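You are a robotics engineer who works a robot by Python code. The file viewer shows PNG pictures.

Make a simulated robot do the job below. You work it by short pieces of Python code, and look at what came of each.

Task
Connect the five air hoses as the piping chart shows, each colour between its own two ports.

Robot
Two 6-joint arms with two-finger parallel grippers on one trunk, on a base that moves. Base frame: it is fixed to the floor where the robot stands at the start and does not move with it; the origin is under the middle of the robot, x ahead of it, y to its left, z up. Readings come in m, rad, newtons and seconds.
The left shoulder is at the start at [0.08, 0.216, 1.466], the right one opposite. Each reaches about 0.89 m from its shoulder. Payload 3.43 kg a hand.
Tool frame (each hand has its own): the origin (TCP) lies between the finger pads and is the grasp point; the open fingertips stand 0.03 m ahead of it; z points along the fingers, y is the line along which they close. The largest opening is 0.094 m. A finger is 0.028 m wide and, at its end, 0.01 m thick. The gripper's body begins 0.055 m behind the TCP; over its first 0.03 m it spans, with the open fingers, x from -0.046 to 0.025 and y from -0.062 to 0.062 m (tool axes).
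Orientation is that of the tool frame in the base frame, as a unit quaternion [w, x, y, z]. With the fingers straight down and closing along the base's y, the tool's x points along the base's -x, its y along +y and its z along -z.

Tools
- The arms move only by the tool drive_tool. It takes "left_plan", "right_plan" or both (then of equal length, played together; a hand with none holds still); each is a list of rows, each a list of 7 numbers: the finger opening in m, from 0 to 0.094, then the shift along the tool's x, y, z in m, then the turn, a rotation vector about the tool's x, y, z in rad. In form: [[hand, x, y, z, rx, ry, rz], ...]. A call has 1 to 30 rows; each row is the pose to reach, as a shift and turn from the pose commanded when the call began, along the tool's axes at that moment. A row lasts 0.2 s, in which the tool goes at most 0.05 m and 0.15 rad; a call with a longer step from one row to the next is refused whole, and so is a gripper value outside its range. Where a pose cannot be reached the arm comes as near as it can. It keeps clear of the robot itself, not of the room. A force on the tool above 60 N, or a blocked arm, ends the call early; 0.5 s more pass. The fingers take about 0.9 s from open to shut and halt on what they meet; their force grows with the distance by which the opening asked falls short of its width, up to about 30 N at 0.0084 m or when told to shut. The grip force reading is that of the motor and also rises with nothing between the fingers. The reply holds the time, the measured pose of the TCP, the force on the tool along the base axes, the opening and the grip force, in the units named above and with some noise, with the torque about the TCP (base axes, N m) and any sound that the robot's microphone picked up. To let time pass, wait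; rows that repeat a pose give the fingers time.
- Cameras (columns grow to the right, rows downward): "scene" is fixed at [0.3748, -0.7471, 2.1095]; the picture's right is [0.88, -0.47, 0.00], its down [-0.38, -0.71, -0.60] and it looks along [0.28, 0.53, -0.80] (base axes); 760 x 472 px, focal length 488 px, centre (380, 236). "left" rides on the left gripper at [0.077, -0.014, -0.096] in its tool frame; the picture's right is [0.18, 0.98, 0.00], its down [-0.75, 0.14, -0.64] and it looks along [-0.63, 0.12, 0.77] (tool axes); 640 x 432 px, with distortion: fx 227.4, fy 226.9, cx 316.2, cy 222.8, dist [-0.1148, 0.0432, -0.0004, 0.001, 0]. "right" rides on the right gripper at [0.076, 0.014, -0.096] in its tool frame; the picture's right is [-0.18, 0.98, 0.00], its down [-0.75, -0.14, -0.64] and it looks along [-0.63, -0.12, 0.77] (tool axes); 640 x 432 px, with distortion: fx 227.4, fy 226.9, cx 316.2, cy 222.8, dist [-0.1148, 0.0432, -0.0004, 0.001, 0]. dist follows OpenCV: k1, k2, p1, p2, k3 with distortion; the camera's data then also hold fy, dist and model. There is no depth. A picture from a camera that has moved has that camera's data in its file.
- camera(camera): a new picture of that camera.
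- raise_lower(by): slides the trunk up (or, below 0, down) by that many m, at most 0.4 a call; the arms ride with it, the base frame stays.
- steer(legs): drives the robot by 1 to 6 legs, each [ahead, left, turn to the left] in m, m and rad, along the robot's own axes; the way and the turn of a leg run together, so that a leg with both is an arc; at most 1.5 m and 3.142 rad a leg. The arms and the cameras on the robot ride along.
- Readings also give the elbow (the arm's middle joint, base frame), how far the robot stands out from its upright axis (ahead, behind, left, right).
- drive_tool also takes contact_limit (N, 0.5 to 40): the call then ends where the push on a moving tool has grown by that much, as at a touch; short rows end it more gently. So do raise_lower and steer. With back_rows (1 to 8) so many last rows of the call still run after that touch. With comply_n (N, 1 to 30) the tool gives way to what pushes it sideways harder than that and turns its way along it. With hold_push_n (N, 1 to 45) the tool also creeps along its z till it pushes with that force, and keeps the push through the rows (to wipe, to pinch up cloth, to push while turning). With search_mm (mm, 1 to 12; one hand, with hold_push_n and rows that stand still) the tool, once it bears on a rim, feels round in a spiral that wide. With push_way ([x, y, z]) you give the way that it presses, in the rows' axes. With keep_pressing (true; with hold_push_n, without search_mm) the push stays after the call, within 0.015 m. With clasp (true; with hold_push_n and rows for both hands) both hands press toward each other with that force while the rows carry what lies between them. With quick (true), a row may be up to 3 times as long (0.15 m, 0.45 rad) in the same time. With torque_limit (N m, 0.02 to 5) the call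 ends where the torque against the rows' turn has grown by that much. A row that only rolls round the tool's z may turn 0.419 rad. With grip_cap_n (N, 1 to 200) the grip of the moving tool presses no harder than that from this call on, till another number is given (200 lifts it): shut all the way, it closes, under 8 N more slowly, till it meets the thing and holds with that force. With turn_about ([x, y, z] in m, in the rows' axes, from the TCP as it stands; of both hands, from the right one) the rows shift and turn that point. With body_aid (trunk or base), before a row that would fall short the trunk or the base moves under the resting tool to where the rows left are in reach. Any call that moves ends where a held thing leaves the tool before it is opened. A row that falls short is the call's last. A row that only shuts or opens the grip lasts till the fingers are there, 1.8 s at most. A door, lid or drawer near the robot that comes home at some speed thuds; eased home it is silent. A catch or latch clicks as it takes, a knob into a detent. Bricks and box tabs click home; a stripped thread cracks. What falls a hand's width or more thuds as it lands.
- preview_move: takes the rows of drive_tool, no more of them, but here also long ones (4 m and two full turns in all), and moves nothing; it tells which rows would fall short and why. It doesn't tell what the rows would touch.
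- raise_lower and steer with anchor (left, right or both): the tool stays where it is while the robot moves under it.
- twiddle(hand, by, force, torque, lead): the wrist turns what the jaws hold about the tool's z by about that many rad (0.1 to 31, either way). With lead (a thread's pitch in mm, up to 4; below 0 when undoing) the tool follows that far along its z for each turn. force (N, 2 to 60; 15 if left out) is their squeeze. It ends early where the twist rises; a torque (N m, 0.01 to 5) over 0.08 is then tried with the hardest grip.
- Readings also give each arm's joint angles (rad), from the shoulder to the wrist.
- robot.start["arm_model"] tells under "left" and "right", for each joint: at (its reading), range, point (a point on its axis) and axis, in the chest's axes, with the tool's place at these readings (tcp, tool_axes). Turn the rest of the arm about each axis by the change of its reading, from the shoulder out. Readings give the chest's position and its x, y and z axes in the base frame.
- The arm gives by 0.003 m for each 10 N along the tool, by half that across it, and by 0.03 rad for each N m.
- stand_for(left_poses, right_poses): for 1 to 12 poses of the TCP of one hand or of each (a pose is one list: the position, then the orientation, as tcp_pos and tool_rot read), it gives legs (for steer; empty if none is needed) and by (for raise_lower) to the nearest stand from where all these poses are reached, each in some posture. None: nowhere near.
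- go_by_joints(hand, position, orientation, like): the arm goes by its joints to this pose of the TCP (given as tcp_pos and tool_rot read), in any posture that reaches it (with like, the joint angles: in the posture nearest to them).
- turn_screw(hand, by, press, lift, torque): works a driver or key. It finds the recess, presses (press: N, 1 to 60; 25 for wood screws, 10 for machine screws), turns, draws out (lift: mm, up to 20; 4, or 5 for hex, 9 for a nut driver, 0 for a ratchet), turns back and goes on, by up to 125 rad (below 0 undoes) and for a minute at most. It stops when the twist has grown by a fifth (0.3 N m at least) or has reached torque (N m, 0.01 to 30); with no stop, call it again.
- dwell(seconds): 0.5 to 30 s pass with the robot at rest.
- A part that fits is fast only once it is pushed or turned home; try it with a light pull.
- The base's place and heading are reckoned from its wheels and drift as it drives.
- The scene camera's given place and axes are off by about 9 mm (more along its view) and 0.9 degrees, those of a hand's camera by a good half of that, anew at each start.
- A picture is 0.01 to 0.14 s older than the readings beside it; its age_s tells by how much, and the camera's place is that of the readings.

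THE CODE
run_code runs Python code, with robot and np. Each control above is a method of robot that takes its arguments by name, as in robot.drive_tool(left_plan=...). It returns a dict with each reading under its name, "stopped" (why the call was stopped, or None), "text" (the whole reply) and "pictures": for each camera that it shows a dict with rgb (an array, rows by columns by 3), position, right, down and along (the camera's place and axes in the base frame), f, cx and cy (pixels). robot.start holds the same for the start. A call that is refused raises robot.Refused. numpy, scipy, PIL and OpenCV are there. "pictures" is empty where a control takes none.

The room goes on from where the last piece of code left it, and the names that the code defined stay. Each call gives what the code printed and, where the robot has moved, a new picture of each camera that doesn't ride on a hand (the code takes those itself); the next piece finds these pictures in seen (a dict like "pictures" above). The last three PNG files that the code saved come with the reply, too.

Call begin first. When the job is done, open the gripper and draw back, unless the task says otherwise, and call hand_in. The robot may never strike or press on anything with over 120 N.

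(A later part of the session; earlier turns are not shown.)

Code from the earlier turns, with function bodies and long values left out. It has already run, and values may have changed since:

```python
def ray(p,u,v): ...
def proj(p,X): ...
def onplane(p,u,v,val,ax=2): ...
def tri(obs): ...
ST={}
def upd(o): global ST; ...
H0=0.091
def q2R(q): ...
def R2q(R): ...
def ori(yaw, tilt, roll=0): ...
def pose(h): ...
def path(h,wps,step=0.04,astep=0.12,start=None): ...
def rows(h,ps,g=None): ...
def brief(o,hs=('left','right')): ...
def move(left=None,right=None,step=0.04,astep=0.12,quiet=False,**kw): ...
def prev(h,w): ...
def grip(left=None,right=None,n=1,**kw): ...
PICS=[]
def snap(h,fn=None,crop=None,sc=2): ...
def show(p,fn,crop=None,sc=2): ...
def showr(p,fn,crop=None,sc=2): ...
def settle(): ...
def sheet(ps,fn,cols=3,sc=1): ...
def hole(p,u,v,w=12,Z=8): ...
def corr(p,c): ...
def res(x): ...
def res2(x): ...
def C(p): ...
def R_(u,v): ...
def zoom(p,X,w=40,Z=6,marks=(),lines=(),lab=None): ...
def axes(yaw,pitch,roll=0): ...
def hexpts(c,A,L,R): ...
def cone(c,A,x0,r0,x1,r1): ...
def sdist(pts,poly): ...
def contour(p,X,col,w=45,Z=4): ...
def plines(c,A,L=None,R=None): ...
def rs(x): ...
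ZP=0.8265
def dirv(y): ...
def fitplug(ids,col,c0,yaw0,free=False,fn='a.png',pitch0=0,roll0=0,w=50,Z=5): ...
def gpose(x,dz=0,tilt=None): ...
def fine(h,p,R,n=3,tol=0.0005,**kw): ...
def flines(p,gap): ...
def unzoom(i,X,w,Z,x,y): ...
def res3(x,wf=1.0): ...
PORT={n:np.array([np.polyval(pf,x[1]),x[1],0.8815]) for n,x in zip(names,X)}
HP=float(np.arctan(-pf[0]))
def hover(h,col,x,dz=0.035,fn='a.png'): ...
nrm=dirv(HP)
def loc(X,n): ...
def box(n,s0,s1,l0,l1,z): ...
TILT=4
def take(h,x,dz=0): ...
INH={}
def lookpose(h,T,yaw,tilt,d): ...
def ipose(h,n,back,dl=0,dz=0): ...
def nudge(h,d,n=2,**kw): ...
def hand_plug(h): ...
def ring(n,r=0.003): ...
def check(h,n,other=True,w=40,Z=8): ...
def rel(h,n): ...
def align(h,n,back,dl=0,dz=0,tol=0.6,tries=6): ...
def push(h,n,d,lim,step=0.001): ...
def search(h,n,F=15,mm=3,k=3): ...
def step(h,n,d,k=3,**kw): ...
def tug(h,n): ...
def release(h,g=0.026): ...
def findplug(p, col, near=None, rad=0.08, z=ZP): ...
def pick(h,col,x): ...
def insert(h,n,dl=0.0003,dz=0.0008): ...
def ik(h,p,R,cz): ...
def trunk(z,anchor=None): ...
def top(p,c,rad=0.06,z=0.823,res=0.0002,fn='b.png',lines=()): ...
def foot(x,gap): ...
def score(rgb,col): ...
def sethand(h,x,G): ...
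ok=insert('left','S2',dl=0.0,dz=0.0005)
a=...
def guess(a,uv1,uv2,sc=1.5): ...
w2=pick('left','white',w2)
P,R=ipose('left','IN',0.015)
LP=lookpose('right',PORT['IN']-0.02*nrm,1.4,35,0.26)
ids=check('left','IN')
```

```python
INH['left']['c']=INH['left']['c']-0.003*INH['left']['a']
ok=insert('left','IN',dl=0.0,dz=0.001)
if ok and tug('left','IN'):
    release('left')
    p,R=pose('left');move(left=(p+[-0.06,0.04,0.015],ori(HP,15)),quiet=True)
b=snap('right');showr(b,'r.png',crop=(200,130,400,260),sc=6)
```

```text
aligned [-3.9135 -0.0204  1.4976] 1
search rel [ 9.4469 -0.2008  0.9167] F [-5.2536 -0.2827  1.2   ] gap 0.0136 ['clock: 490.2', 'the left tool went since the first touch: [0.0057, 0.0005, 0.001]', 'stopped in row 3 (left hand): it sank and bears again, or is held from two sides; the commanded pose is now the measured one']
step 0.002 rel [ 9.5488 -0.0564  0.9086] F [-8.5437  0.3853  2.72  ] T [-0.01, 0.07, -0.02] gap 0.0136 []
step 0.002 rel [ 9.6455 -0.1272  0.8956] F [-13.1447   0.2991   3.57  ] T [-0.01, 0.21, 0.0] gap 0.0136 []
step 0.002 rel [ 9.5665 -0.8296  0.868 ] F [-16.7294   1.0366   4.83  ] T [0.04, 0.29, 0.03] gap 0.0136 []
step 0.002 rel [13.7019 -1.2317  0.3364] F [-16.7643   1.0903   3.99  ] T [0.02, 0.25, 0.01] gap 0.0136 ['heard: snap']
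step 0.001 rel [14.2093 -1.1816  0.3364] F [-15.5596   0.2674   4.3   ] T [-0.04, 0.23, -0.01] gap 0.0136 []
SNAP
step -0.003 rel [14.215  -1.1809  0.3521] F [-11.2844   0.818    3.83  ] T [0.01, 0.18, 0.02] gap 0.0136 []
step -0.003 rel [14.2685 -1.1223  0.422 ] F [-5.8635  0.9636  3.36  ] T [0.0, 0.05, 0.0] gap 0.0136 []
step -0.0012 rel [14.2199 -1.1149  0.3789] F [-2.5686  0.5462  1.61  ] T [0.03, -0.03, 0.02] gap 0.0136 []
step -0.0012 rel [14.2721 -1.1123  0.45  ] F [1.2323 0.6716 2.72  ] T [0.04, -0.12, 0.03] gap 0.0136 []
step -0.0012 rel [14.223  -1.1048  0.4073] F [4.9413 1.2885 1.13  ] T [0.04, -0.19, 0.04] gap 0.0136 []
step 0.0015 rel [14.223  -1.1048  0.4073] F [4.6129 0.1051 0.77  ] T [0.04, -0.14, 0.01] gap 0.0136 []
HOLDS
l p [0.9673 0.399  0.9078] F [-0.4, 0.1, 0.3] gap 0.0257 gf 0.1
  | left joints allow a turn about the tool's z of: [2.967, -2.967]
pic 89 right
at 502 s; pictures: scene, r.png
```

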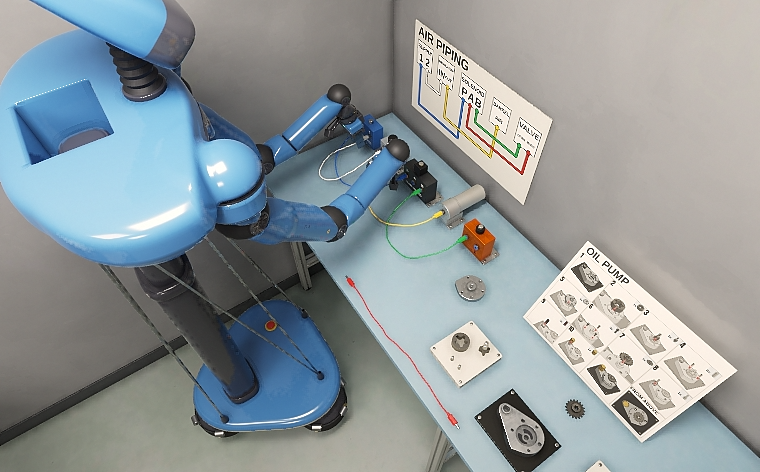

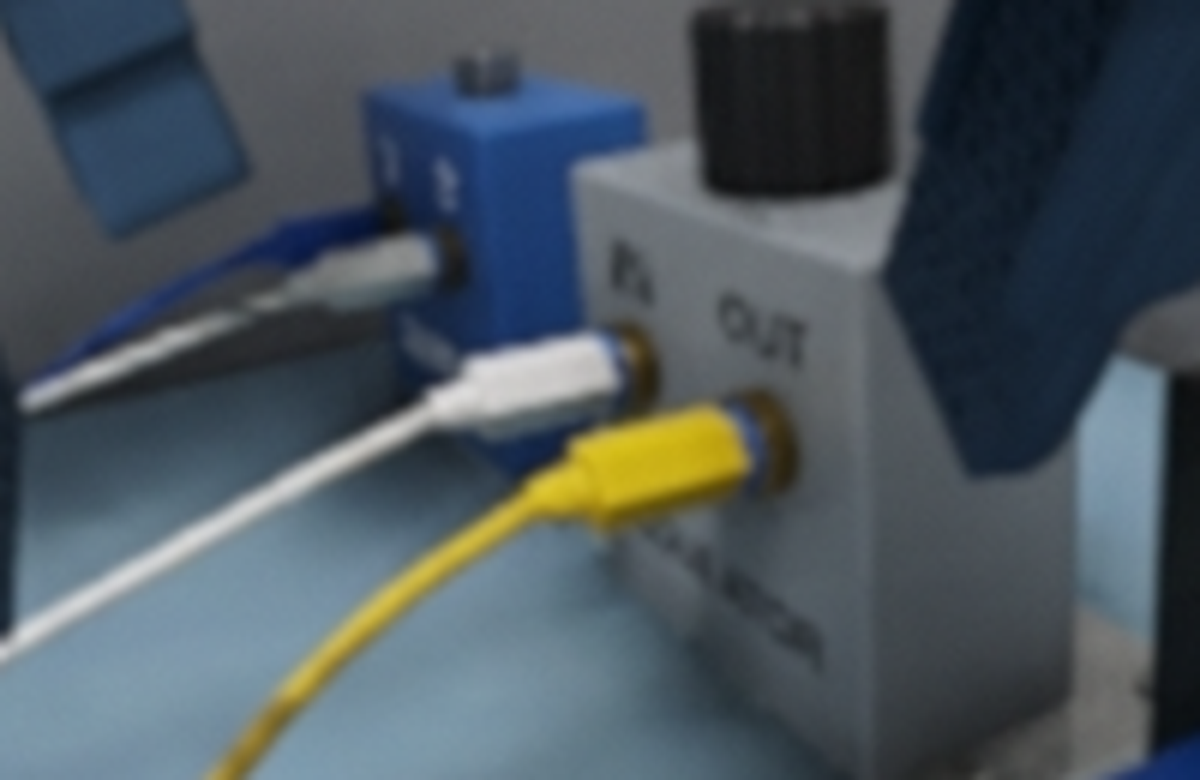

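```python
move(right=[([0.88,0.15,0.99],ori(1.0,30)),([0.80,-0.32,0.97],ori(0,20))],step=0.035,quiet=True)
trunk(1.43)
r1=onplane(seen['scene'],350,281,ZP);print(r1)
w=[([0.78,0.25,0.99],ori(0.9,10)),([0.665,0.0,0.92],ori(1.6,TILT))]
prev('left',w)
```

```text
off right 0.0037 0.004
chest [0.3172, 0.1286, 1.4298] None
[ 0.6615 -0.0117  0.8265]
every row is in reach
at 507 s; pictures: scene
```

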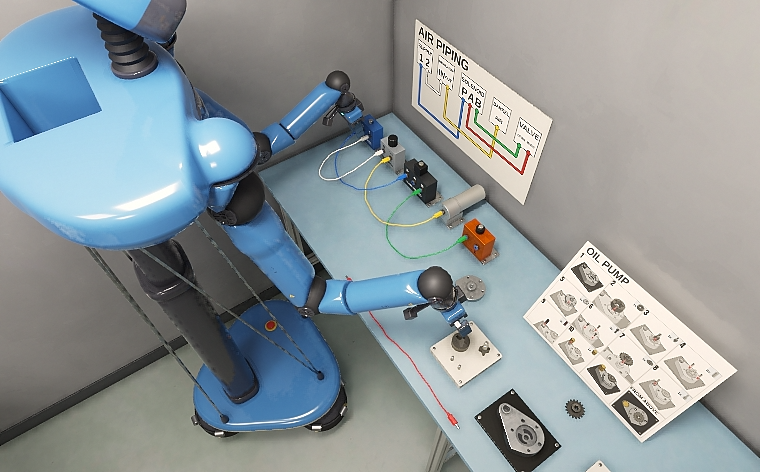

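```python
move(right=([0.68,-0.42,1.02],ori(-0.6,20)),quiet=True)
move(left=w,quiet=True);grip(left=0.032);settle()
a=snap('left');showr(a,'l.png',sc=1.5);print(ST['left_joint angles'])
r1=findplug(a,'red',[0.655,0.0],rad=0.06);r1=fitplug([a['id']],'red',r1[:3],r1[3],fn=None)
r1=hover('left','red',r1,dz=0.03);print(ST['left_joint angles'])
```

```text
off left 0.0036 0.007
l p [0.6681 0.0006 0.9196] F [0.1, -0.3, 0.1] gap 0.0317 gf 0.0
  | left joints allow a turn about the tool's z of: [5.411, -0.524]
pic 90 left
[-0.986, 0.318, 0.0, 1.457, -0.044, -1.829, 2.496]
[(array([ 0.6522, -0.0093,  0.8265,  1.6749]), 1688)]
plug red [ 0.6524 -0.0096  0.8265  1.6672  0.      0.4702] inl 137 / 237
  off left 0.0379 0.05
pic 91 left
plug red [ 0.6523 -0.0094  0.8265  1.6627  0.      0.464 ] inl 137 / 234
[-0.995, 0.319, 0.0, 1.436, -0.042, -1.81, 2.513]
at 516 s; pictures: scene, l.png, a.png
```

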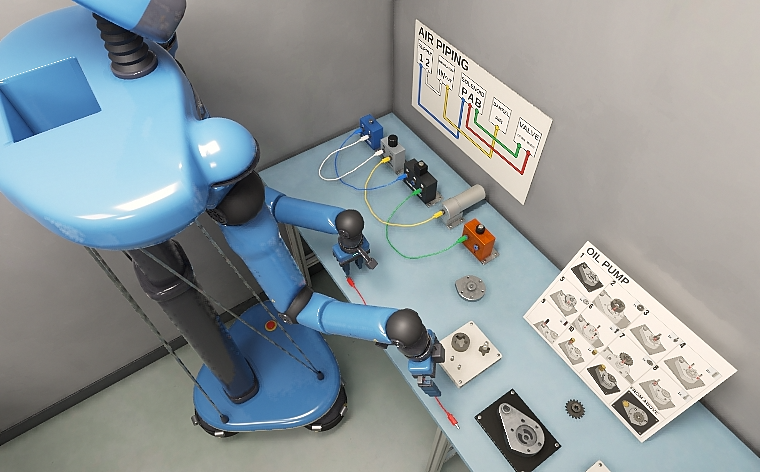

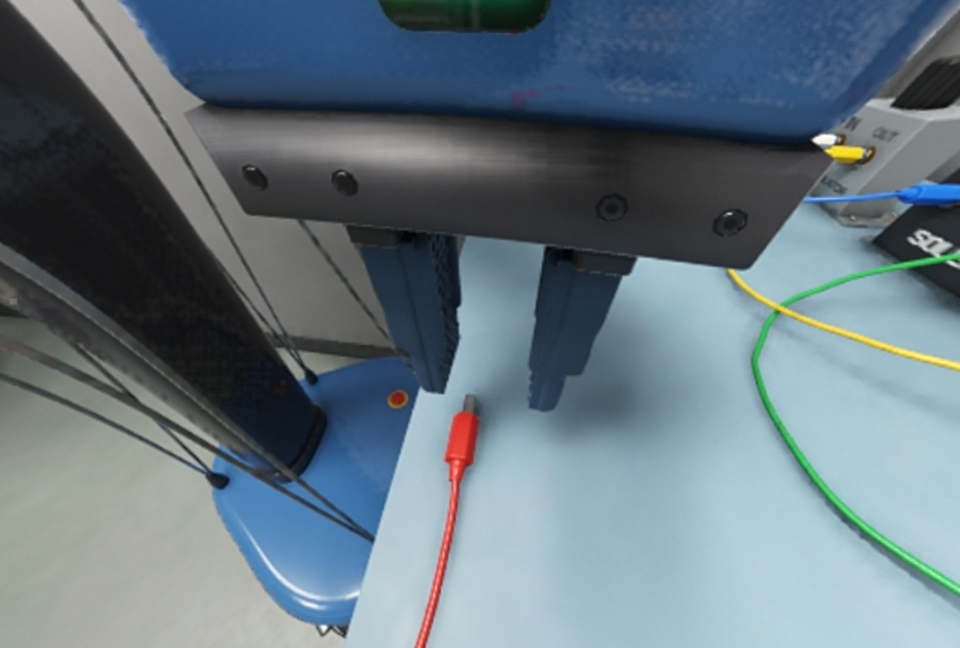

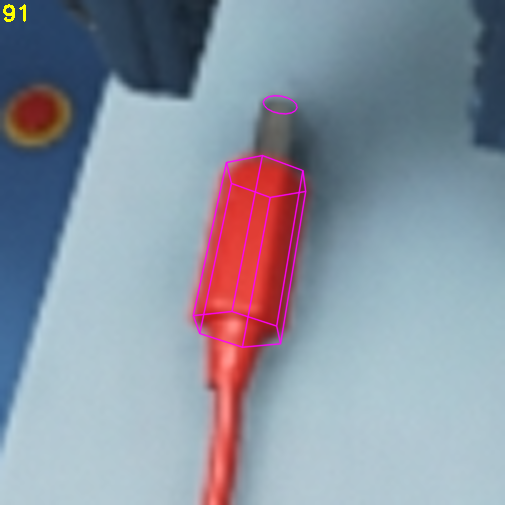

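```python
p,R=pose('left')
move(left=(p+[0.02,0.06,0.06],None));move(left=[([0.76,0.25,1.0],ori(0.9,15)),([0.80,0.44,1.0],ori(H0,25))])
move(right=[([0.72,-0.2,1.0],ori(0.5,10)),([0.66,-0.03,0.93],ori(1.66,TILT))]);grip(right=0.032)
r1=hover('right','red',r1,dz=0.03);print(ST['right_joint angles'])
```

```text
l p [0.688  0.0562 0.9722] F [0.0, 0.1, -0.3] gap 0.0317 gf 0.1
  | left joints allow a turn about the tool's z of: [0.0, 0.0]
l p [0.6879 0.0561 0.9722] F [0.0, 0.2, -0.4] gap 0.0317 gf 0.0
  | left hand out of reach, approached as far as the arm can: row 1 (row 1: joint 5 at its end (1 is at the shoulder); short by 0.031 m and 0.105 rad) | left joints allow a turn about the tool's z of: [5.236, -0.524]
  off left 0.4009 1.561
r p [ 0.7183 -0.208   1.0011] F [-0.9, -0.4, -0.8] gap 0.0942 gf 0.1
  | right hand out of reach, approached as far as the arm can: row 10 (row 10: joint 5 at its end (1 is at the shoulder); short by 0.01 m and 0.052 rad) | right joints allow a turn about the tool's z of: [3.84, -2.094]
  off right 0.2003 1.208
r p [ 0.7183 -0.2081  1.0008] F [0.4, 0.0, -0.6] gap 0.0316 gf 0.1
  | right joints allow a turn about the tool's z of: [3.84, -2.094]
  off right 0.047 0.232
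pic 92 right
plug red [ 0.6532 -0.0513  0.8265  1.6344  0.     -4.8572] inl 66 / 236
[0.065, -0.307, 0.0, 2.1, 0.089, -1.756, -1.389]
at 524 s; pictures: scene, r.png, a.png
```

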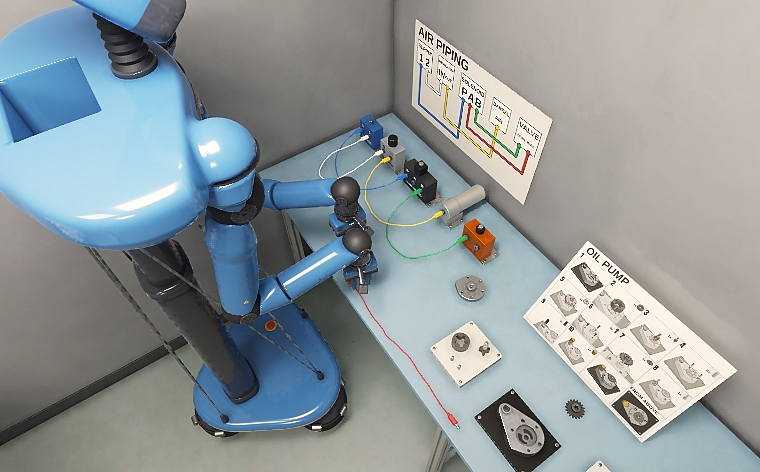

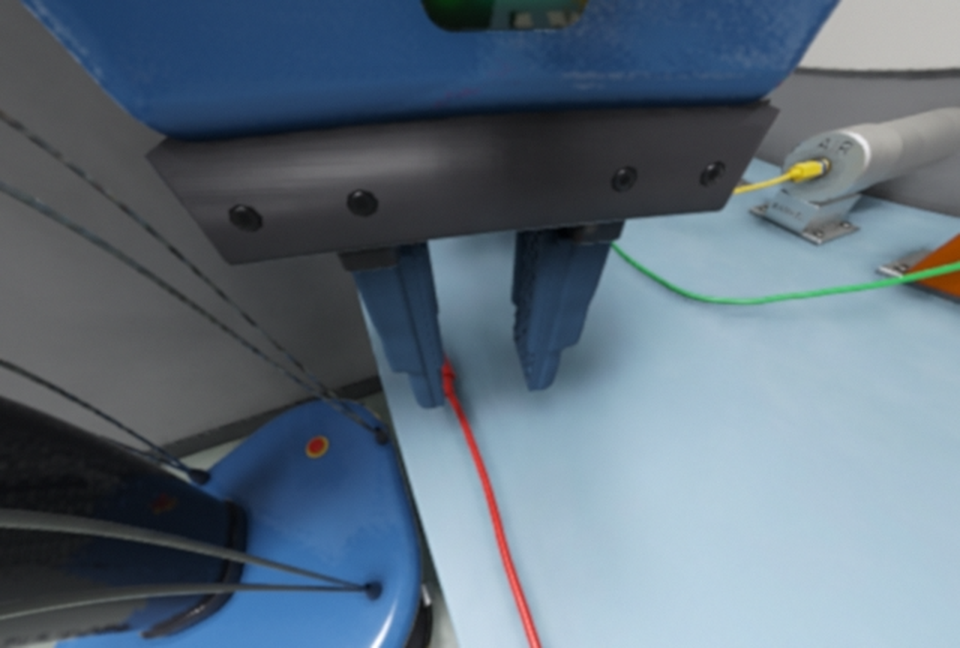

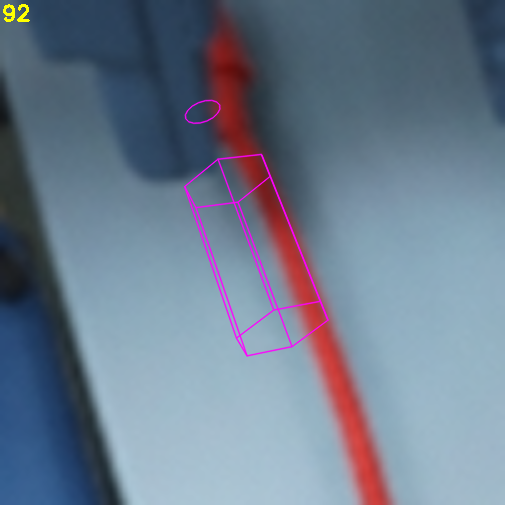

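```python
o=settle();print(o['text'])
_move=move
def move(left=None,right=None,**kw):
    o=_move(left=left,right=right,**kw)
    if not o['stopped']:
        for h,w in (('left',left),('right',right)):
            if w is not None:
                t=w[0] if isinstance(w,tuple) else w[-1][0]
                if np.linalg.norm(pose(h)[0]-np.array(t))>0.01: raise RuntimeError('fell short '+h+' '+str([t for t in o['text'].split('\n') if 'reach' in t]))
    return o
p,R=pose('right')
move(right=(p+[0.01,-0.08,0.02],None),step=0.015,contact_limit=6)
```

```text
clock: 524.8
left_tcp_pos: [0.6879, 0.0561, 0.9722]
left_tool_rot: [-0.024, 0.723, -0.69, -0.024]
left_ft_force: [-0.5, 0.1, -0.3]
left_mean force: [0.07, -0.06, -0.23]
left_ft_torque: [0.0, 0.0, 0.0]
left_finger_gap: 0.0317
left_grip_force: 0.1
left_joint angles: [-0.873, 0.265, 0.0, 1.7, -0.052, -2.014, 2.379]
left_elbow: [0.4699, 0.2599, 1.0894]
right_tcp_pos: [0.6669, -0.0554, 0.9008]
right_tool_rot: [0.04, -0.655, 0.754, 0.022]
right_ft_force: [-0.5, 0.1, 0.3]
right_mean force: [-0.09, 0.29, -0.3]
right_ft_torque: [0.0, 0.04, -0.04]
right_finger_gap: 0.0316
right_grip_force: 0.0
right_joint angles: [0.065, -0.307, 0.0, 2.1, 0.089, -1.756, -1.389]
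right_elbow: [0.3428, -0.0796, 1.0733]
trunk travel left (down, up): [-0.761, 0.079]
robot x, y, heading: [0.3159, 0.1276, 0.091]
stands out: [0.416, 0.367, 0.351, 0.353]
chest position: [0.3174, 0.1291, 1.4295]
chest axes: [[0.9961, 0.0885, -0.0001], [-0.0885, 0.9961, 0.0001], [0.0001, 0.0, 1.0]]
r p [ 0.6744 -0.1348  0.923 ] F [0.3, 0.5, 0.3] gap 0.0316 gf 0.0
  | right joints allow a turn about the tool's z of: [4.538, -1.222]
  off right 0.0034 0.003
at 529 s; pictures: scene
```

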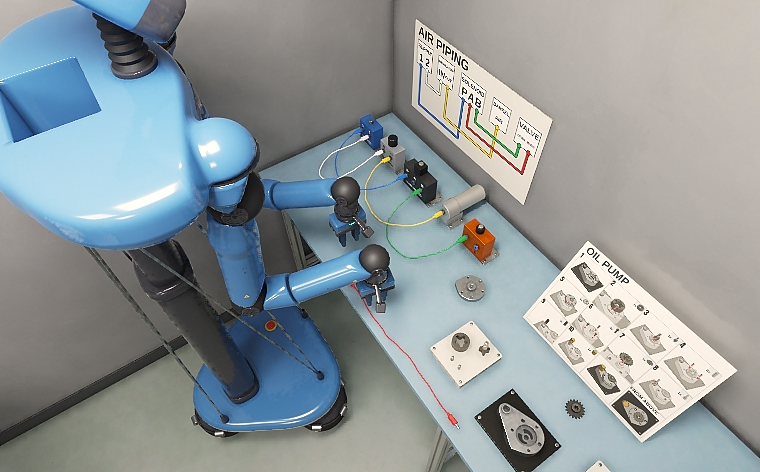

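```python
w=[([0.70,0.08,0.945],None),([0.74,0.20,0.95],ori(0.7,15)),([0.80,0.44,1.0],ori(H0,35))]
prev('left',w)
move(left=w)
r1=np.array([0.6523,-0.0094,ZP,1.665,0,0])
r1=hover('right','red',r1,dz=0.03);print(ST['right_joint angles'])
```

```text
every row is in reach
l p [0.7984 0.4389 1.0011] F [-0.2, 0.4, 0.8] gap 0.0317 gf 0.1
  | left joints allow a turn about the tool's z of: [2.793, -3.142]
pic 93 right
plug red [ 0.6535 -0.0099  0.8265  1.6531  0.      0.1916] inl 133 / 205
[-0.117, -0.311, 0.0, 2.033, 0.072, -1.716, -1.443]
at 534 s; pictures: scene, r.png, a.png
```

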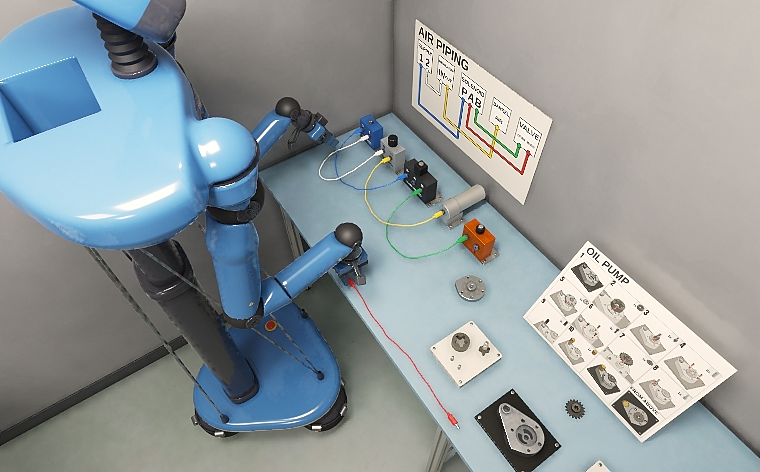

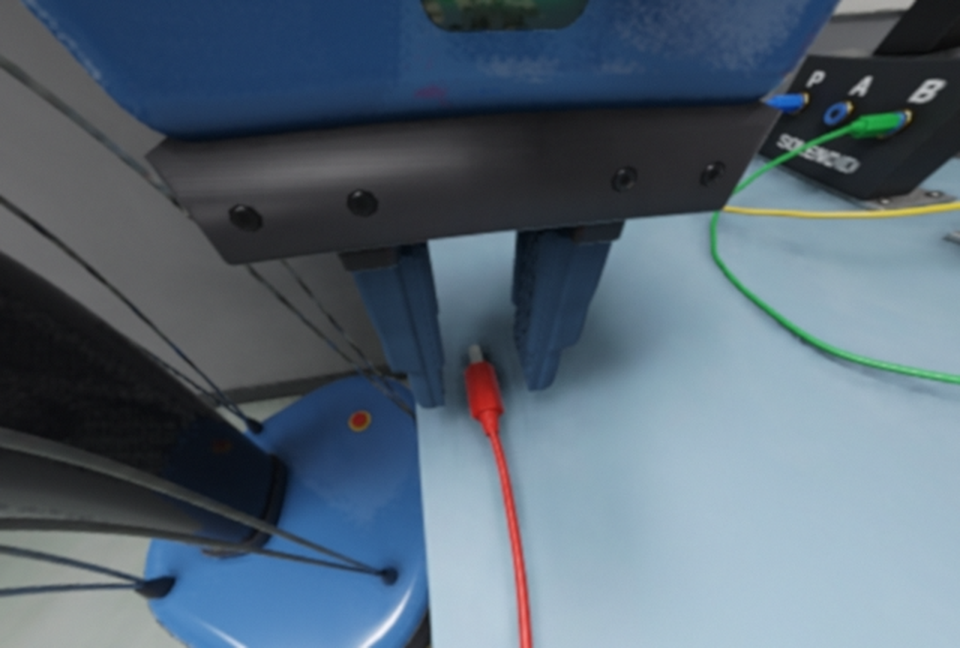

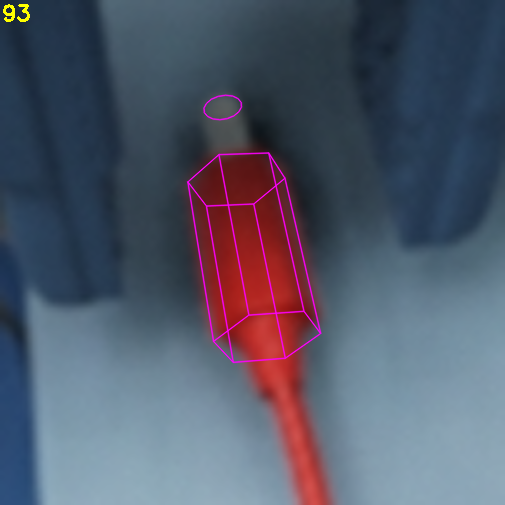

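```python
move(left=[([0.80,0.44,1.02],ori(H0,55)),([0.82,0.44,1.16],ori(H0,65))],quiet=True)
take('right',r1);G=pose('right');sethand('right',r1,G);move(right=(G[0]+[0,0,0.03],None),step=0.01)
P,R=ipose('right','A',0.015)
w=[([0.68,0.09,0.91],ori(1.4,4)),([0.75,0.17,0.94],ori(0.8,4)),([0.90,0.203,0.945],R)]
prev('right',w)
move(right=w,step=0.02,astep=0.1)
trunk(1.36,'right')
move(right=[([0.935,0.207,0.915],R)],step=0.012,contact_limit=8)
trunk(1.30,'right')
move(right=[(P-0.005*nrm,R)],step=0.012,contact_limit=8)
align('right','A',0.012,tries=1)
ids=check('right','A',other=False);showr(PICS[ids[0]],'r.png',sc=1.5);print(ST['right_joint angles'],pose('left')[0],ST['left_elbow'])
```

```text
off left 0.0033 0.01
fine right [ 0.6537 -0.0182  0.8537] err [-0.2959 -2.2772 -1.8   ] [ 0.0022  0.0044 -0.0029] F [-0.5, -0.8, 0.1]
touch [ 0.6551 -0.0168  0.852 ] want [ 0.654  -0.0159  0.8505] True
r p [ 0.6553 -0.0169  0.8505] F [0.7, 0.3, 1.1] gap 0.0135 gf 30.0
  | right joints allow a turn about the tool's z of: [4.363, -1.571]
held [ 0.6553 -0.0169  0.8505] [0.38, 0.24, 0.99] 0.0135
inhand [-0.0054  0.      0.0244] [-0.9975  0.      0.0709] 4.063046492873373
r p [ 0.6539 -0.0144  0.8805] F [-0.3, 0.5, -0.9] gap 0.0135 gf 30.2
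  | right joints allow a turn about the tool's z of: [4.363, -1.571]
every row is in reach
r p [0.9001 0.2032 0.9459] F [-0.4, 0.3, 0.0] gap 0.0135 gf 29.9
  | right joints allow a turn about the tool's z of: [2.443, -3.316]
chest [0.3167, 0.1281, 1.3604] None
r p [0.9348 0.2062 0.9154] F [-0.2, 0.5, -0.2] gap 0.0135 gf 29.7
  | right joints allow a turn about the tool's z of: [2.443, -3.316]
chest [0.318, 0.1293, 1.2995] None
r p [0.9485 0.208  0.904 ] F [0.3, -1.4, -0.2] gap 0.0135 gf 30.0
  | right joints allow a turn about the tool's z of: [2.618, -3.316]
aligned [-12.27     1.0377  -0.9238] 0
tip-port (along,lat,z) mm [-12.27     1.0377  -0.9238]
pic 94 right
[-0.41, 0.784, 0.0, 1.035, -0.031, -1.754, 0.391] [0.8214 0.4408 1.0304] [0.3848, 0.3512, 0.9329]
at 555 s; pictures: scene, a.png, r.png
```

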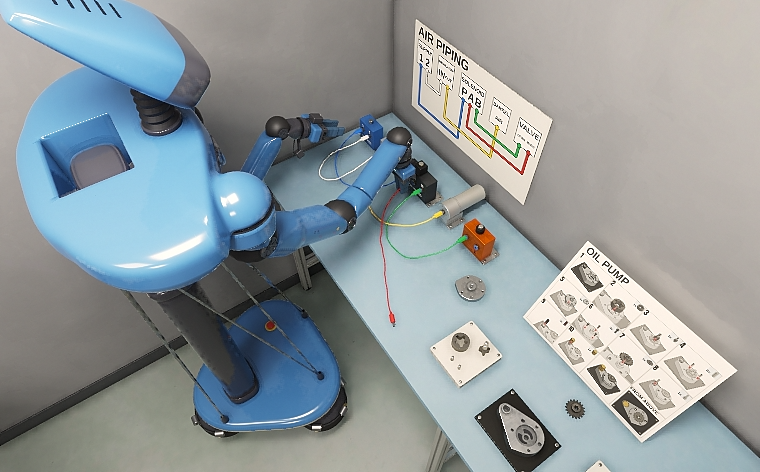

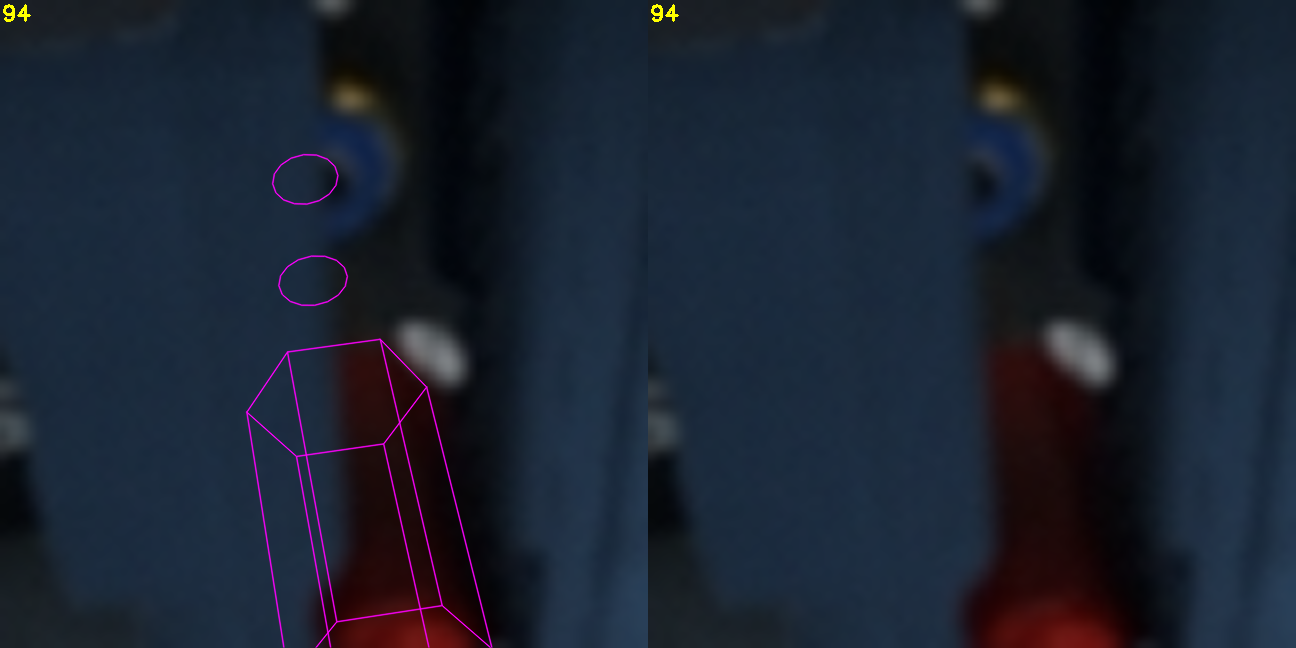

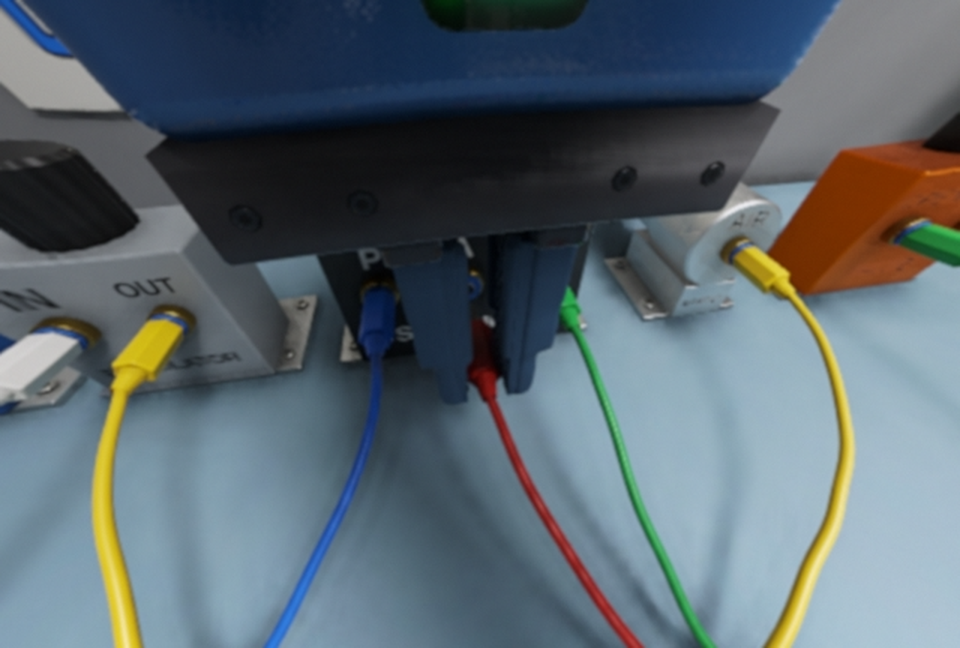

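```python
ok=insert('right','A',dl=0.0,dz=0.0007)
if ok and tug('right','A'):
    release('right',0.023)
    p,R=pose('right');move(right=(p+[-0.04,0,0.005],ori(HP,15)),quiet=True)
    a=snap('right');showr(a,'r.png',sc=1.5)
    trunk(1.43)
    r2=onplane(seen['scene'],392,317,ZP);print(r2)
    move(right=[([0.84,0.05,0.99],ori(-0.6,15)),([0.735,-0.13,0.93],ori(-1.85,TILT))],quiet=True)
    grip(right=0.032);settle()
    a=snap('right');showr(a,'a.png',sc=1.5);print(ST['right_joint angles'])
```

```text
aligned [-2.912  -0.7393  0.9227] 1
search rel [ 9.1449 -0.402   1.1748] F [-5.1631 -1.3971  2.1   ] gap 0.0135 ['clock: 561.1', 'the right tool went since the first touch: [0.006, 0.0009, 0.0016]', 'stopped in row 3 (right hand): it sank and bears again, or is held from two sides; the commanded pose is now the measured one']
step 0.002 rel [ 9.1507 -0.2423  1.1442] F [-7.9564 -1.1903  3.49  ] T [-0.05, 0.05, -0.05] gap 0.0135 []
step 0.002 rel [ 9.1339 -0.399   1.1106] F [-10.3681  -0.2778   3.64  ] T [0.0, 0.17, -0.03] gap 0.0135 []
step 0.002 rel [ 9.3301 -0.3064  1.0842] F [-15.0131   0.0021   3.64  ] T [0.0, 0.23, 0.02] gap 0.0135 []
step 0.002 rel [ 9.4548 -0.6398 -0.8839] F [-17.9849  -0.4768   3.74  ] T [-0.05, 0.31, 0.0] gap 0.0135 []
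step 0.002 rel [13.5134  0.7663 -0.3839] F [-16.7088  -1.0858   3.37  ] T [-0.05, 0.26, -0.03] gap 0.0135 ['heard: snap']
step 0.001 rel [13.613   0.7565 -0.3839] F [-18.2619  -1.3437   3.62  ] T [-0.05, 0.25, -0.07] gap 0.0135 []
SNAP
step -0.003 rel [13.628   0.8608 -0.3543] F [-12.3959  -1.5739   3.52  ] T [0.0, 0.1, 0.0] gap 0.0135 []
step -0.003 rel [13.632   0.8756 -0.2871] F [-7.0532 -0.7976  2.2   ] T [0.02, 0.05, -0.01] gap 0.0135 []
step -0.0012 rel [13.6836  0.873  -0.2217] F [-3.1017  0.2374  0.64  ] T [0.0, 0.02, 0.0] gap 0.0135 []
step -0.0012 rel [13.6894  0.9297 -0.1871] F [-1.5681 -0.1057  1.28  ] T [0.04, -0.07, 0.04] gap 0.0135 []
step -0.0012 rel [13.585   0.8355 -0.2941] F [2.578  0.1563 1.44  ] T [0.05, -0.1, 0.02] gap 0.0135 []
step -0.0012 rel [13.5877  0.8225 -0.2908] F [ 4.5237 -0.288   1.26  ] T [0.02, -0.18, -0.02] gap 0.0135 []
step 0.0015 rel [13.2821  0.7572  1.1407] F [ 3.0073 -0.3787  3.14  ] T [0.04, -0.22, 0.0] gap 0.0135 []
HOLDS
r p [0.9818 0.2119 0.9048] F [0.1, -0.3, 0.2] gap 0.0227 gf 0.0
  | right joints allow a turn about the tool's z of: [2.618, -3.316]
pic 95 right
chest [0.3179, 0.1291, 1.4293] None
[ 0.7161 -0.1794  0.8265]
  off right 0.003 0.005
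r p [ 0.7322 -0.1288  0.9291] F [0.5, -0.2, 0.2] gap 0.0318 gf 0.0
  | right joints allow a turn about the tool's z of: [1.222, -4.712]
pic 96 right
[0.204, -0.073, 0.0, 1.977, -0.07, -1.913, 1.712]
at 581 s; pictures: scene, r.png, a.png
```

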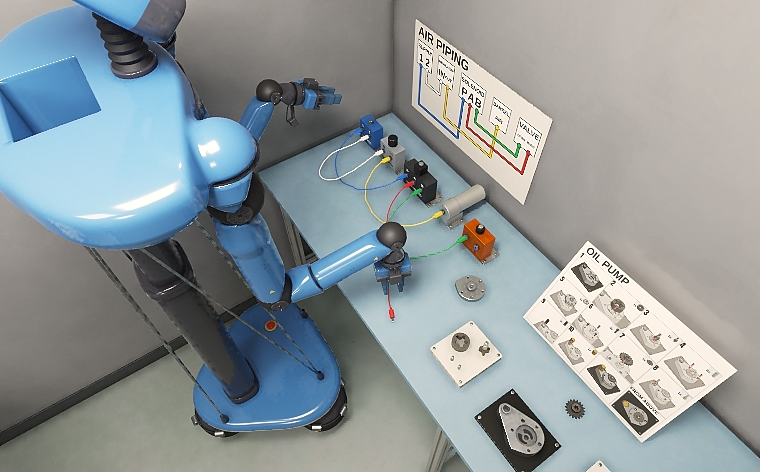

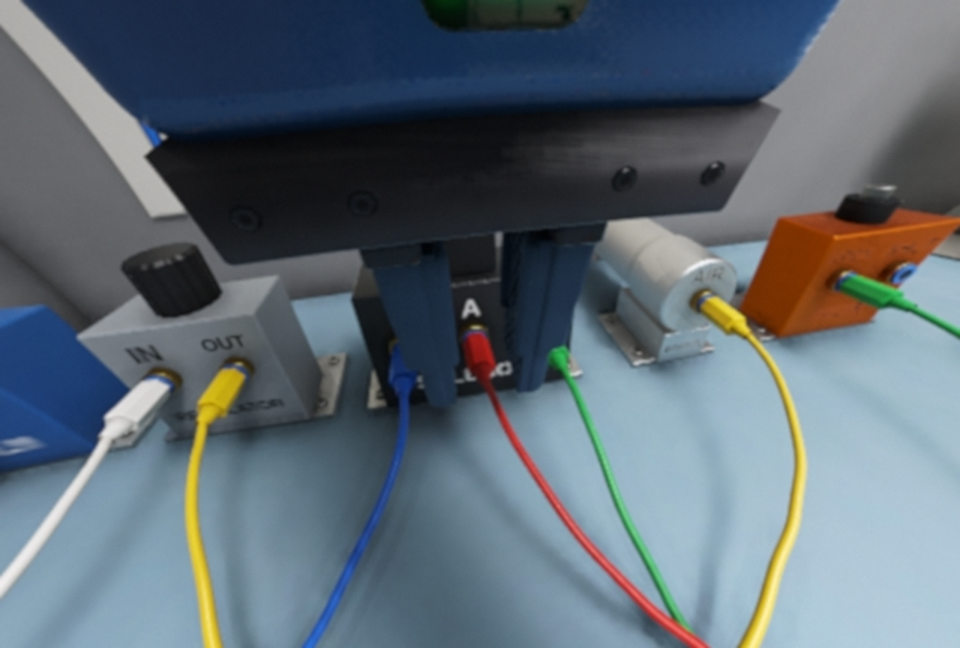

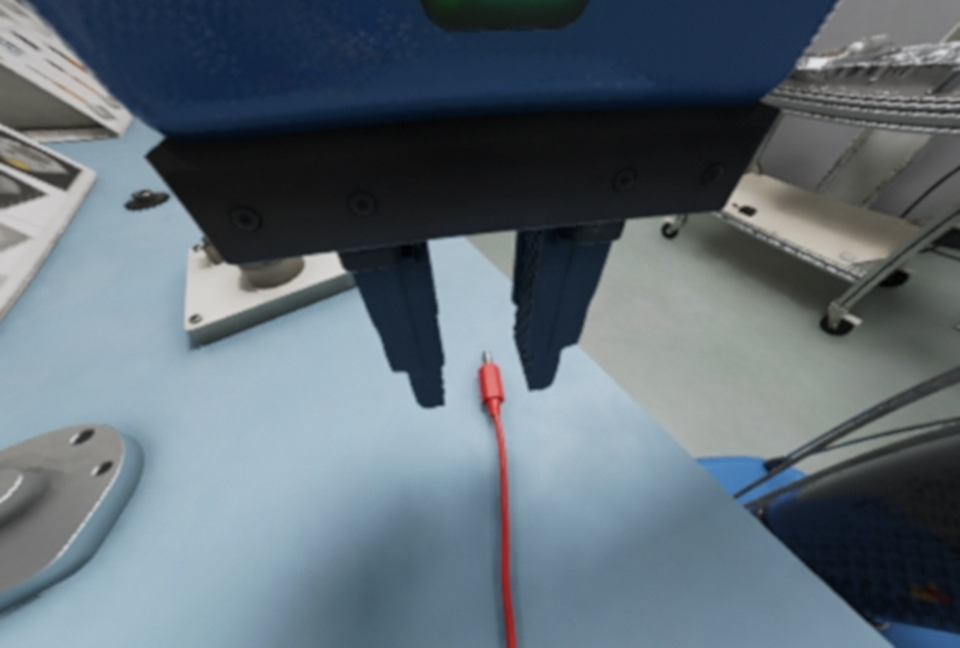

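```python
r2=fitplug([a['id']],'red',*guess(a,(490,382),(496,416)),fn=None)
r2=pick('right','red',r2)
P,R=ipose('right','SHUT',0.015)
w=[([0.75,-0.15,0.925],ori(-1.3,4)),([0.87,-0.125,0.93],R)]
move(right=w,step=0.02,astep=0.1)
trunk(1.36,'right')
move(right=[([0.94,-0.122,0.915],R),(P-0.005*nrm,R)],step=0.012,contact_limit=8)
align('right','SHUT',0.012,tries=1)
ids=check('right','SHUT',other=False);showr(PICS[ids[0]],'r.png',sc=1.5);print(ST['right_joint angles'])
```

```text
plug red [ 0.7131 -0.1549  0.8265 -1.8207  0.      2.4482] inl 63 / 202
  off right 0.0031 0.004
pic 97 right
plug red [ 0.7115 -0.1641  0.8265 -1.9291  0.      0.5578] inl 118 / 205
fine right [ 0.714  -0.1574  0.8571] err [0.4256 1.0476 1.6   ] [-0.0038 -0.0018  0.0013] F [-0.2, 0.1, 0.1]
touch [ 0.7137 -0.1577  0.8516] want [ 0.7136 -0.1584  0.8505] True
r p [ 0.7133 -0.1573  0.8516] F [0.9, -0.5, 1.7] gap 0.0137 gf 30.2
  | right joints allow a turn about the tool's z of: [1.222, -4.712]
held [ 0.7133 -0.1573  0.8516] [0.36, -0.24, 0.8] 0.0137
inhand [-0.0054  0.      0.0255] [-0.9979  0.      0.0642] 3.6823107973740146
r p [ 0.7143 -0.1576  0.8799] F [0.3, -0.6, 0.1] gap 0.0137 gf 30.8
  | right joints allow a turn about the tool's z of: [1.222, -4.712]
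r p [ 0.8697 -0.128   0.9297] F [0.7, -0.6, -0.5] gap 0.0137 gf 29.8
  | right joints allow a turn about the tool's z of: [3.142, -2.793]
  off right 0.003 0.004
chest [0.3175, 0.1276, 1.363] None
r p [ 0.9805 -0.1183  0.9069] F [-0.6, -0.2, -0.2] gap 0.0137 gf 30.0
  | right joints allow a turn about the tool's z of: [3.142, -2.793]
aligned [-12.5711   0.331   -1.6772] 0
tip-port (along,lat,z) mm [-12.5711   0.331   -1.6772]
pic 98 right
[0.162, 0.628, 0.0, 1.117, 0.012, -1.686, -0.166]
at 603 s; pictures: scene, b.png, a.png, r.png
```

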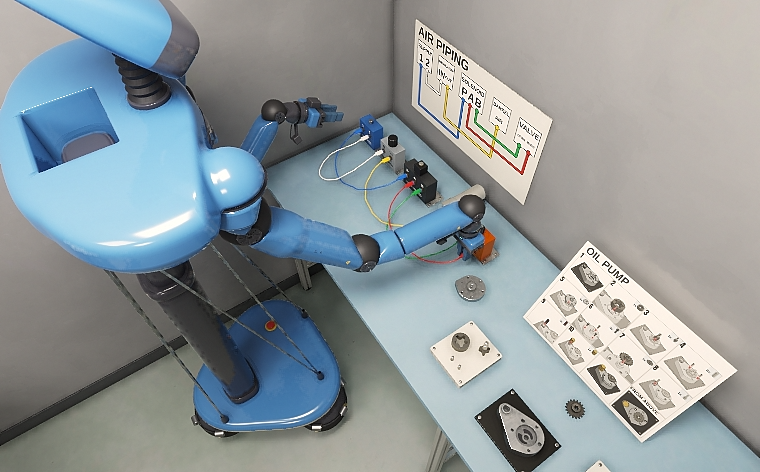

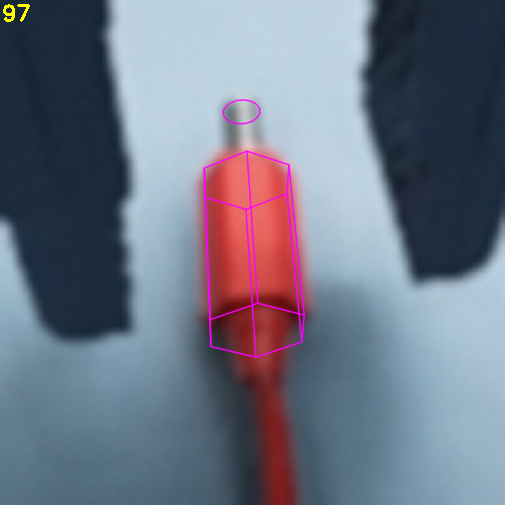

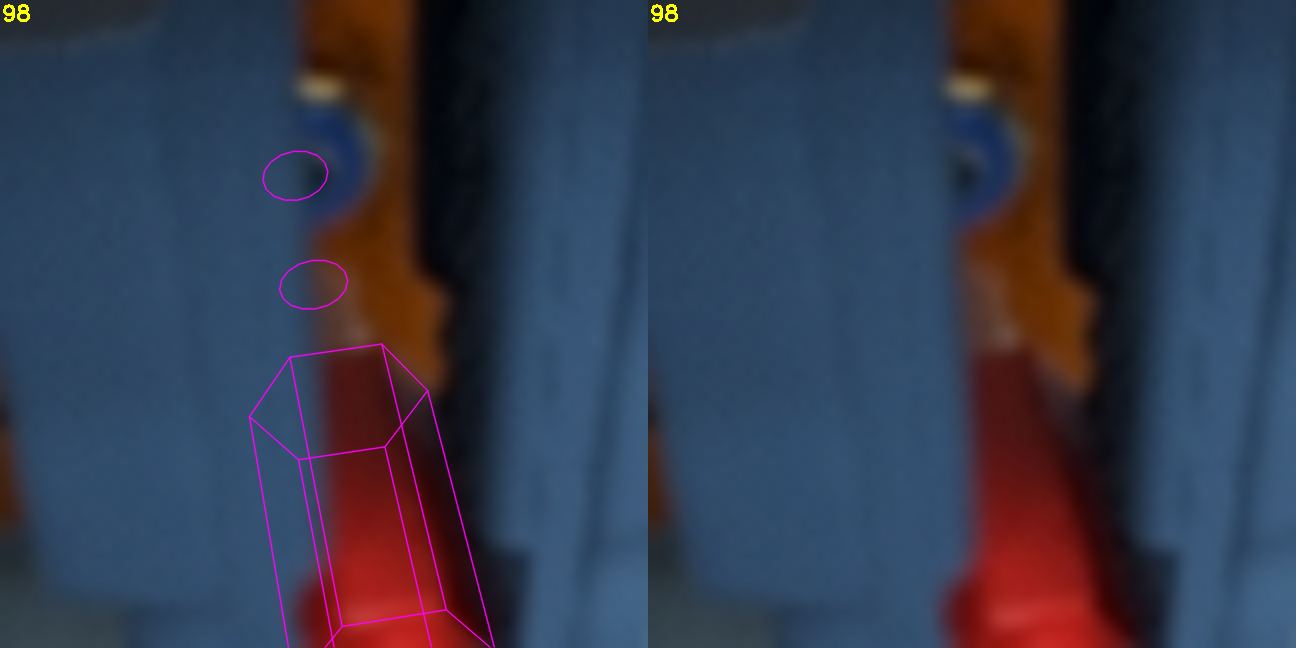

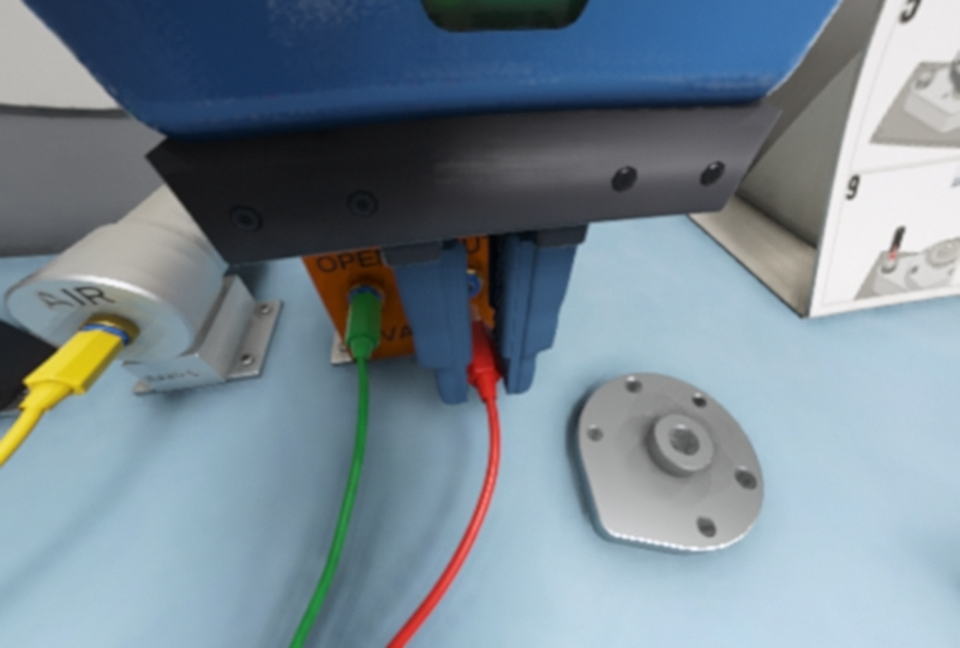

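```python
ok=insert('right','SHUT',dl=0.0,dz=0.0007)
if ok and tug('right','SHUT'):
    release('right')
    p,R=pose('right');move(right=(p+[-0.05,0.02,0.005],ori(HP,20)),quiet=True)
    grip(right=0.094);settle()
a=snap('right');showr(a,'r.png',sc=1.5)
```

```text
aligned [-2.6569  1.2745  0.6545] 3
search rel [9.0932 0.7387 0.9518] F [-5.502  -0.7606  2.4   ] gap 0.0137 ['clock: 610.1', 'the right tool went since the first touch: [0.0058, 0.0008, 0.0015]', 'stopped in row 3 (right hand): it sank and bears again, or is held from two sides; the commanded pose is now the measured one']
step 0.002 rel [9.0876 0.6695 0.9225] F [-8.3937 -0.534   2.99  ] T [-0.05, 0.06, -0.02] gap 0.0137 []
step 0.002 rel [9.13   0.7223 0.8289] F [-13.5971  -0.1082   3.57  ] T [-0.01, 0.2, 0.04] gap 0.0137 []
step 0.002 rel [10.0723  0.6262 -0.5354] F [-18.4317   0.7935   5.71  ] T [-0.03, 0.27, 0.04] gap 0.0137 []
step 0.002 rel [13.2927  1.2085 -0.3996] F [-17.6573   0.3951   4.35  ] T [-0.02, 0.2, 0.02] gap 0.0137 ['heard: snap']
step 0.001 rel [13.2289  0.4521  1.329 ] F [-15.3878  -0.5335   4.33  ] T [-0.06, 0.19, -0.01] gap 0.0137 []
SNAP
step -0.003 rel [13.4314  0.449   1.3552] F [-11.644    0.0297   3.09  ] T [-0.03, 0.13, 0.03] gap 0.0137 []
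step -0.003 rel [13.4445  0.5754  1.4164] F [-4.1016  0.0853  2.38  ] T [-0.01, -0.01, 0.01] gap 0.0137 []
step -0.0012 rel [13.4414  0.5327  1.4492] F [-0.5006  1.3359  2.24  ] T [0.04, -0.07, 0.04] gap 0.0137 []
step -0.0012 rel [13.3934  0.5399  1.4144] F [1.9981 1.1986 2.31  ] T [0.07, -0.16, 0.04] gap 0.0137 []
step -0.0012 rel [13.4841  0.4484  1.1422] F [4.6942 1.7351 2.36  ] T [0.04, -0.2, 0.03] gap 0.0137 []
step 0.0015 rel [13.4809  0.4435  1.1115] F [2.6438 1.3255 3.    ] T [0.05, -0.21, 0.03] gap 0.0137 []
HOLDS
r p [ 1.016  -0.1157  0.9066] F [1.1, 0.0, -0.6] gap 0.0256 gf 0.0
  | right joints allow a turn about the tool's z of: [3.142, -2.793]
  off right 0.0036 0.009
r p [ 0.9612 -0.0968  0.9403] F [0.1, 0.9, 0.3] gap 0.094 gf 0.0
  | right joints allow a turn about the tool's z of: [3.142, -2.793]
pic 99 right
at 624 s; pictures: scene, r.png
```

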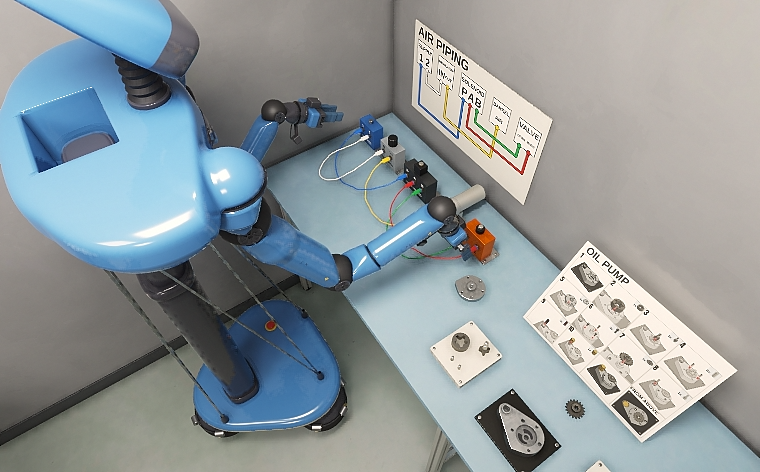

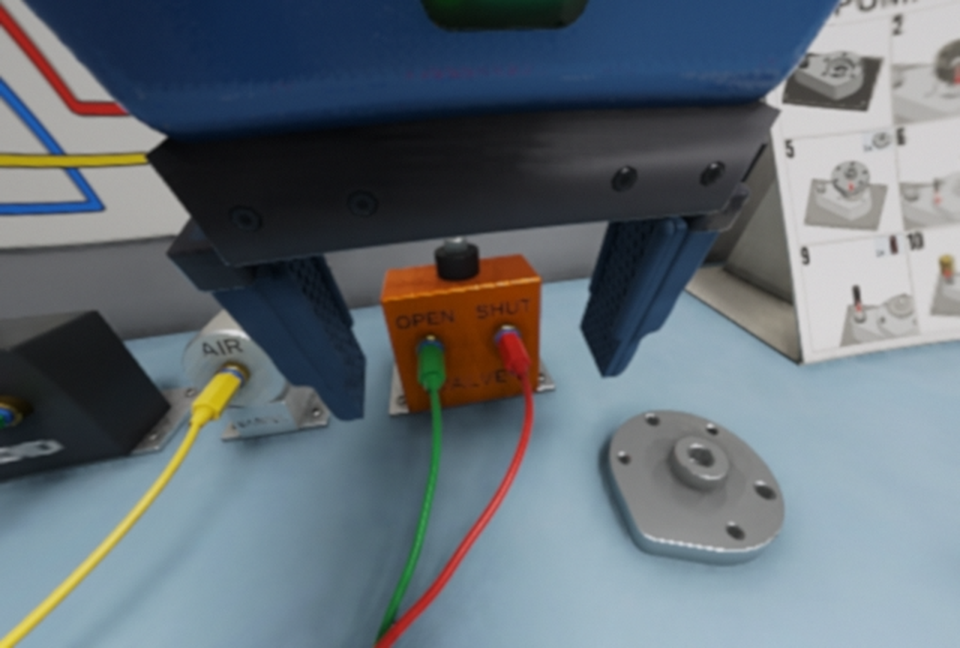

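```python
grip(left=0.094)
move(left=[([0.84,0.42,1.0],ori(H0,35)),([0.90,0.40,0.96],ori(0.75,25))],right=[([0.93,0.04,0.96],ori(-0.75,25))],quiet=True);settle()
a1=snap('left');b1_=snap('right')
move(left=[([0.90,0.42,0.96],ori(-0.75,25))],right=[([0.93,0.09,0.96],ori(0.75,25))],quiet=True);settle()
a2=snap('left');b2_=snap('right')
def seat(p,n):
    c=PORT[n]-0.013*nrm
    return zoom(p['id'],c,w=32,Z=6,lab=n)
sheet([seat(a1,'S1'),seat(a1,'S2'),seat(a2,'IN'),seat(a2,'OUT'),seat(b2_,'P'),seat(b2_,'A'),seat(b2_,'B'),seat(b1_,'AIR'),seat(b1_,'OPEN'),seat(b1_,'SHUT')],'a.png',cols=5)
sheet([a1,a2,b2_,b1_],'b.png',cols=2,sc=1.2)
move(left=([0.80,0.40,1.0],ori(H0,35)),right=([0.84,-0.06,1.0],ori(H0,35)),quiet=True)
trunk(1.466)
move(left=([0.72,0.40,1.10],ori(H0,40)),right=([0.75,-0.08,1.10],ori(H0,40)))
```

```text
l p [0.8202 0.4418 1.0906] F [-0.4, 0.3, 0.0] gap 0.094 gf 0.0
  | left joints allow a turn about the tool's z of: [2.793, -3.142]
pic 100 left
pic 101 right
pic 102 left
pic 103 right
chest [0.3173, 0.1287, 1.465] None
l p [0.7194 0.3998 1.0975] F [-0.5, 0.1, 0.2] gap 0.094 gf 0.1
r p [ 0.7502 -0.0816  1.1003] F [0.9, 0.7, 0.7] gap 0.094 gf 0.1
  | left joints allow a turn about the tool's z of: [2.793, -2.967] | right joints allow a turn about the tool's z of: [3.142, -2.793]
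at 637 s; pictures: scene, a.png, b.png
```

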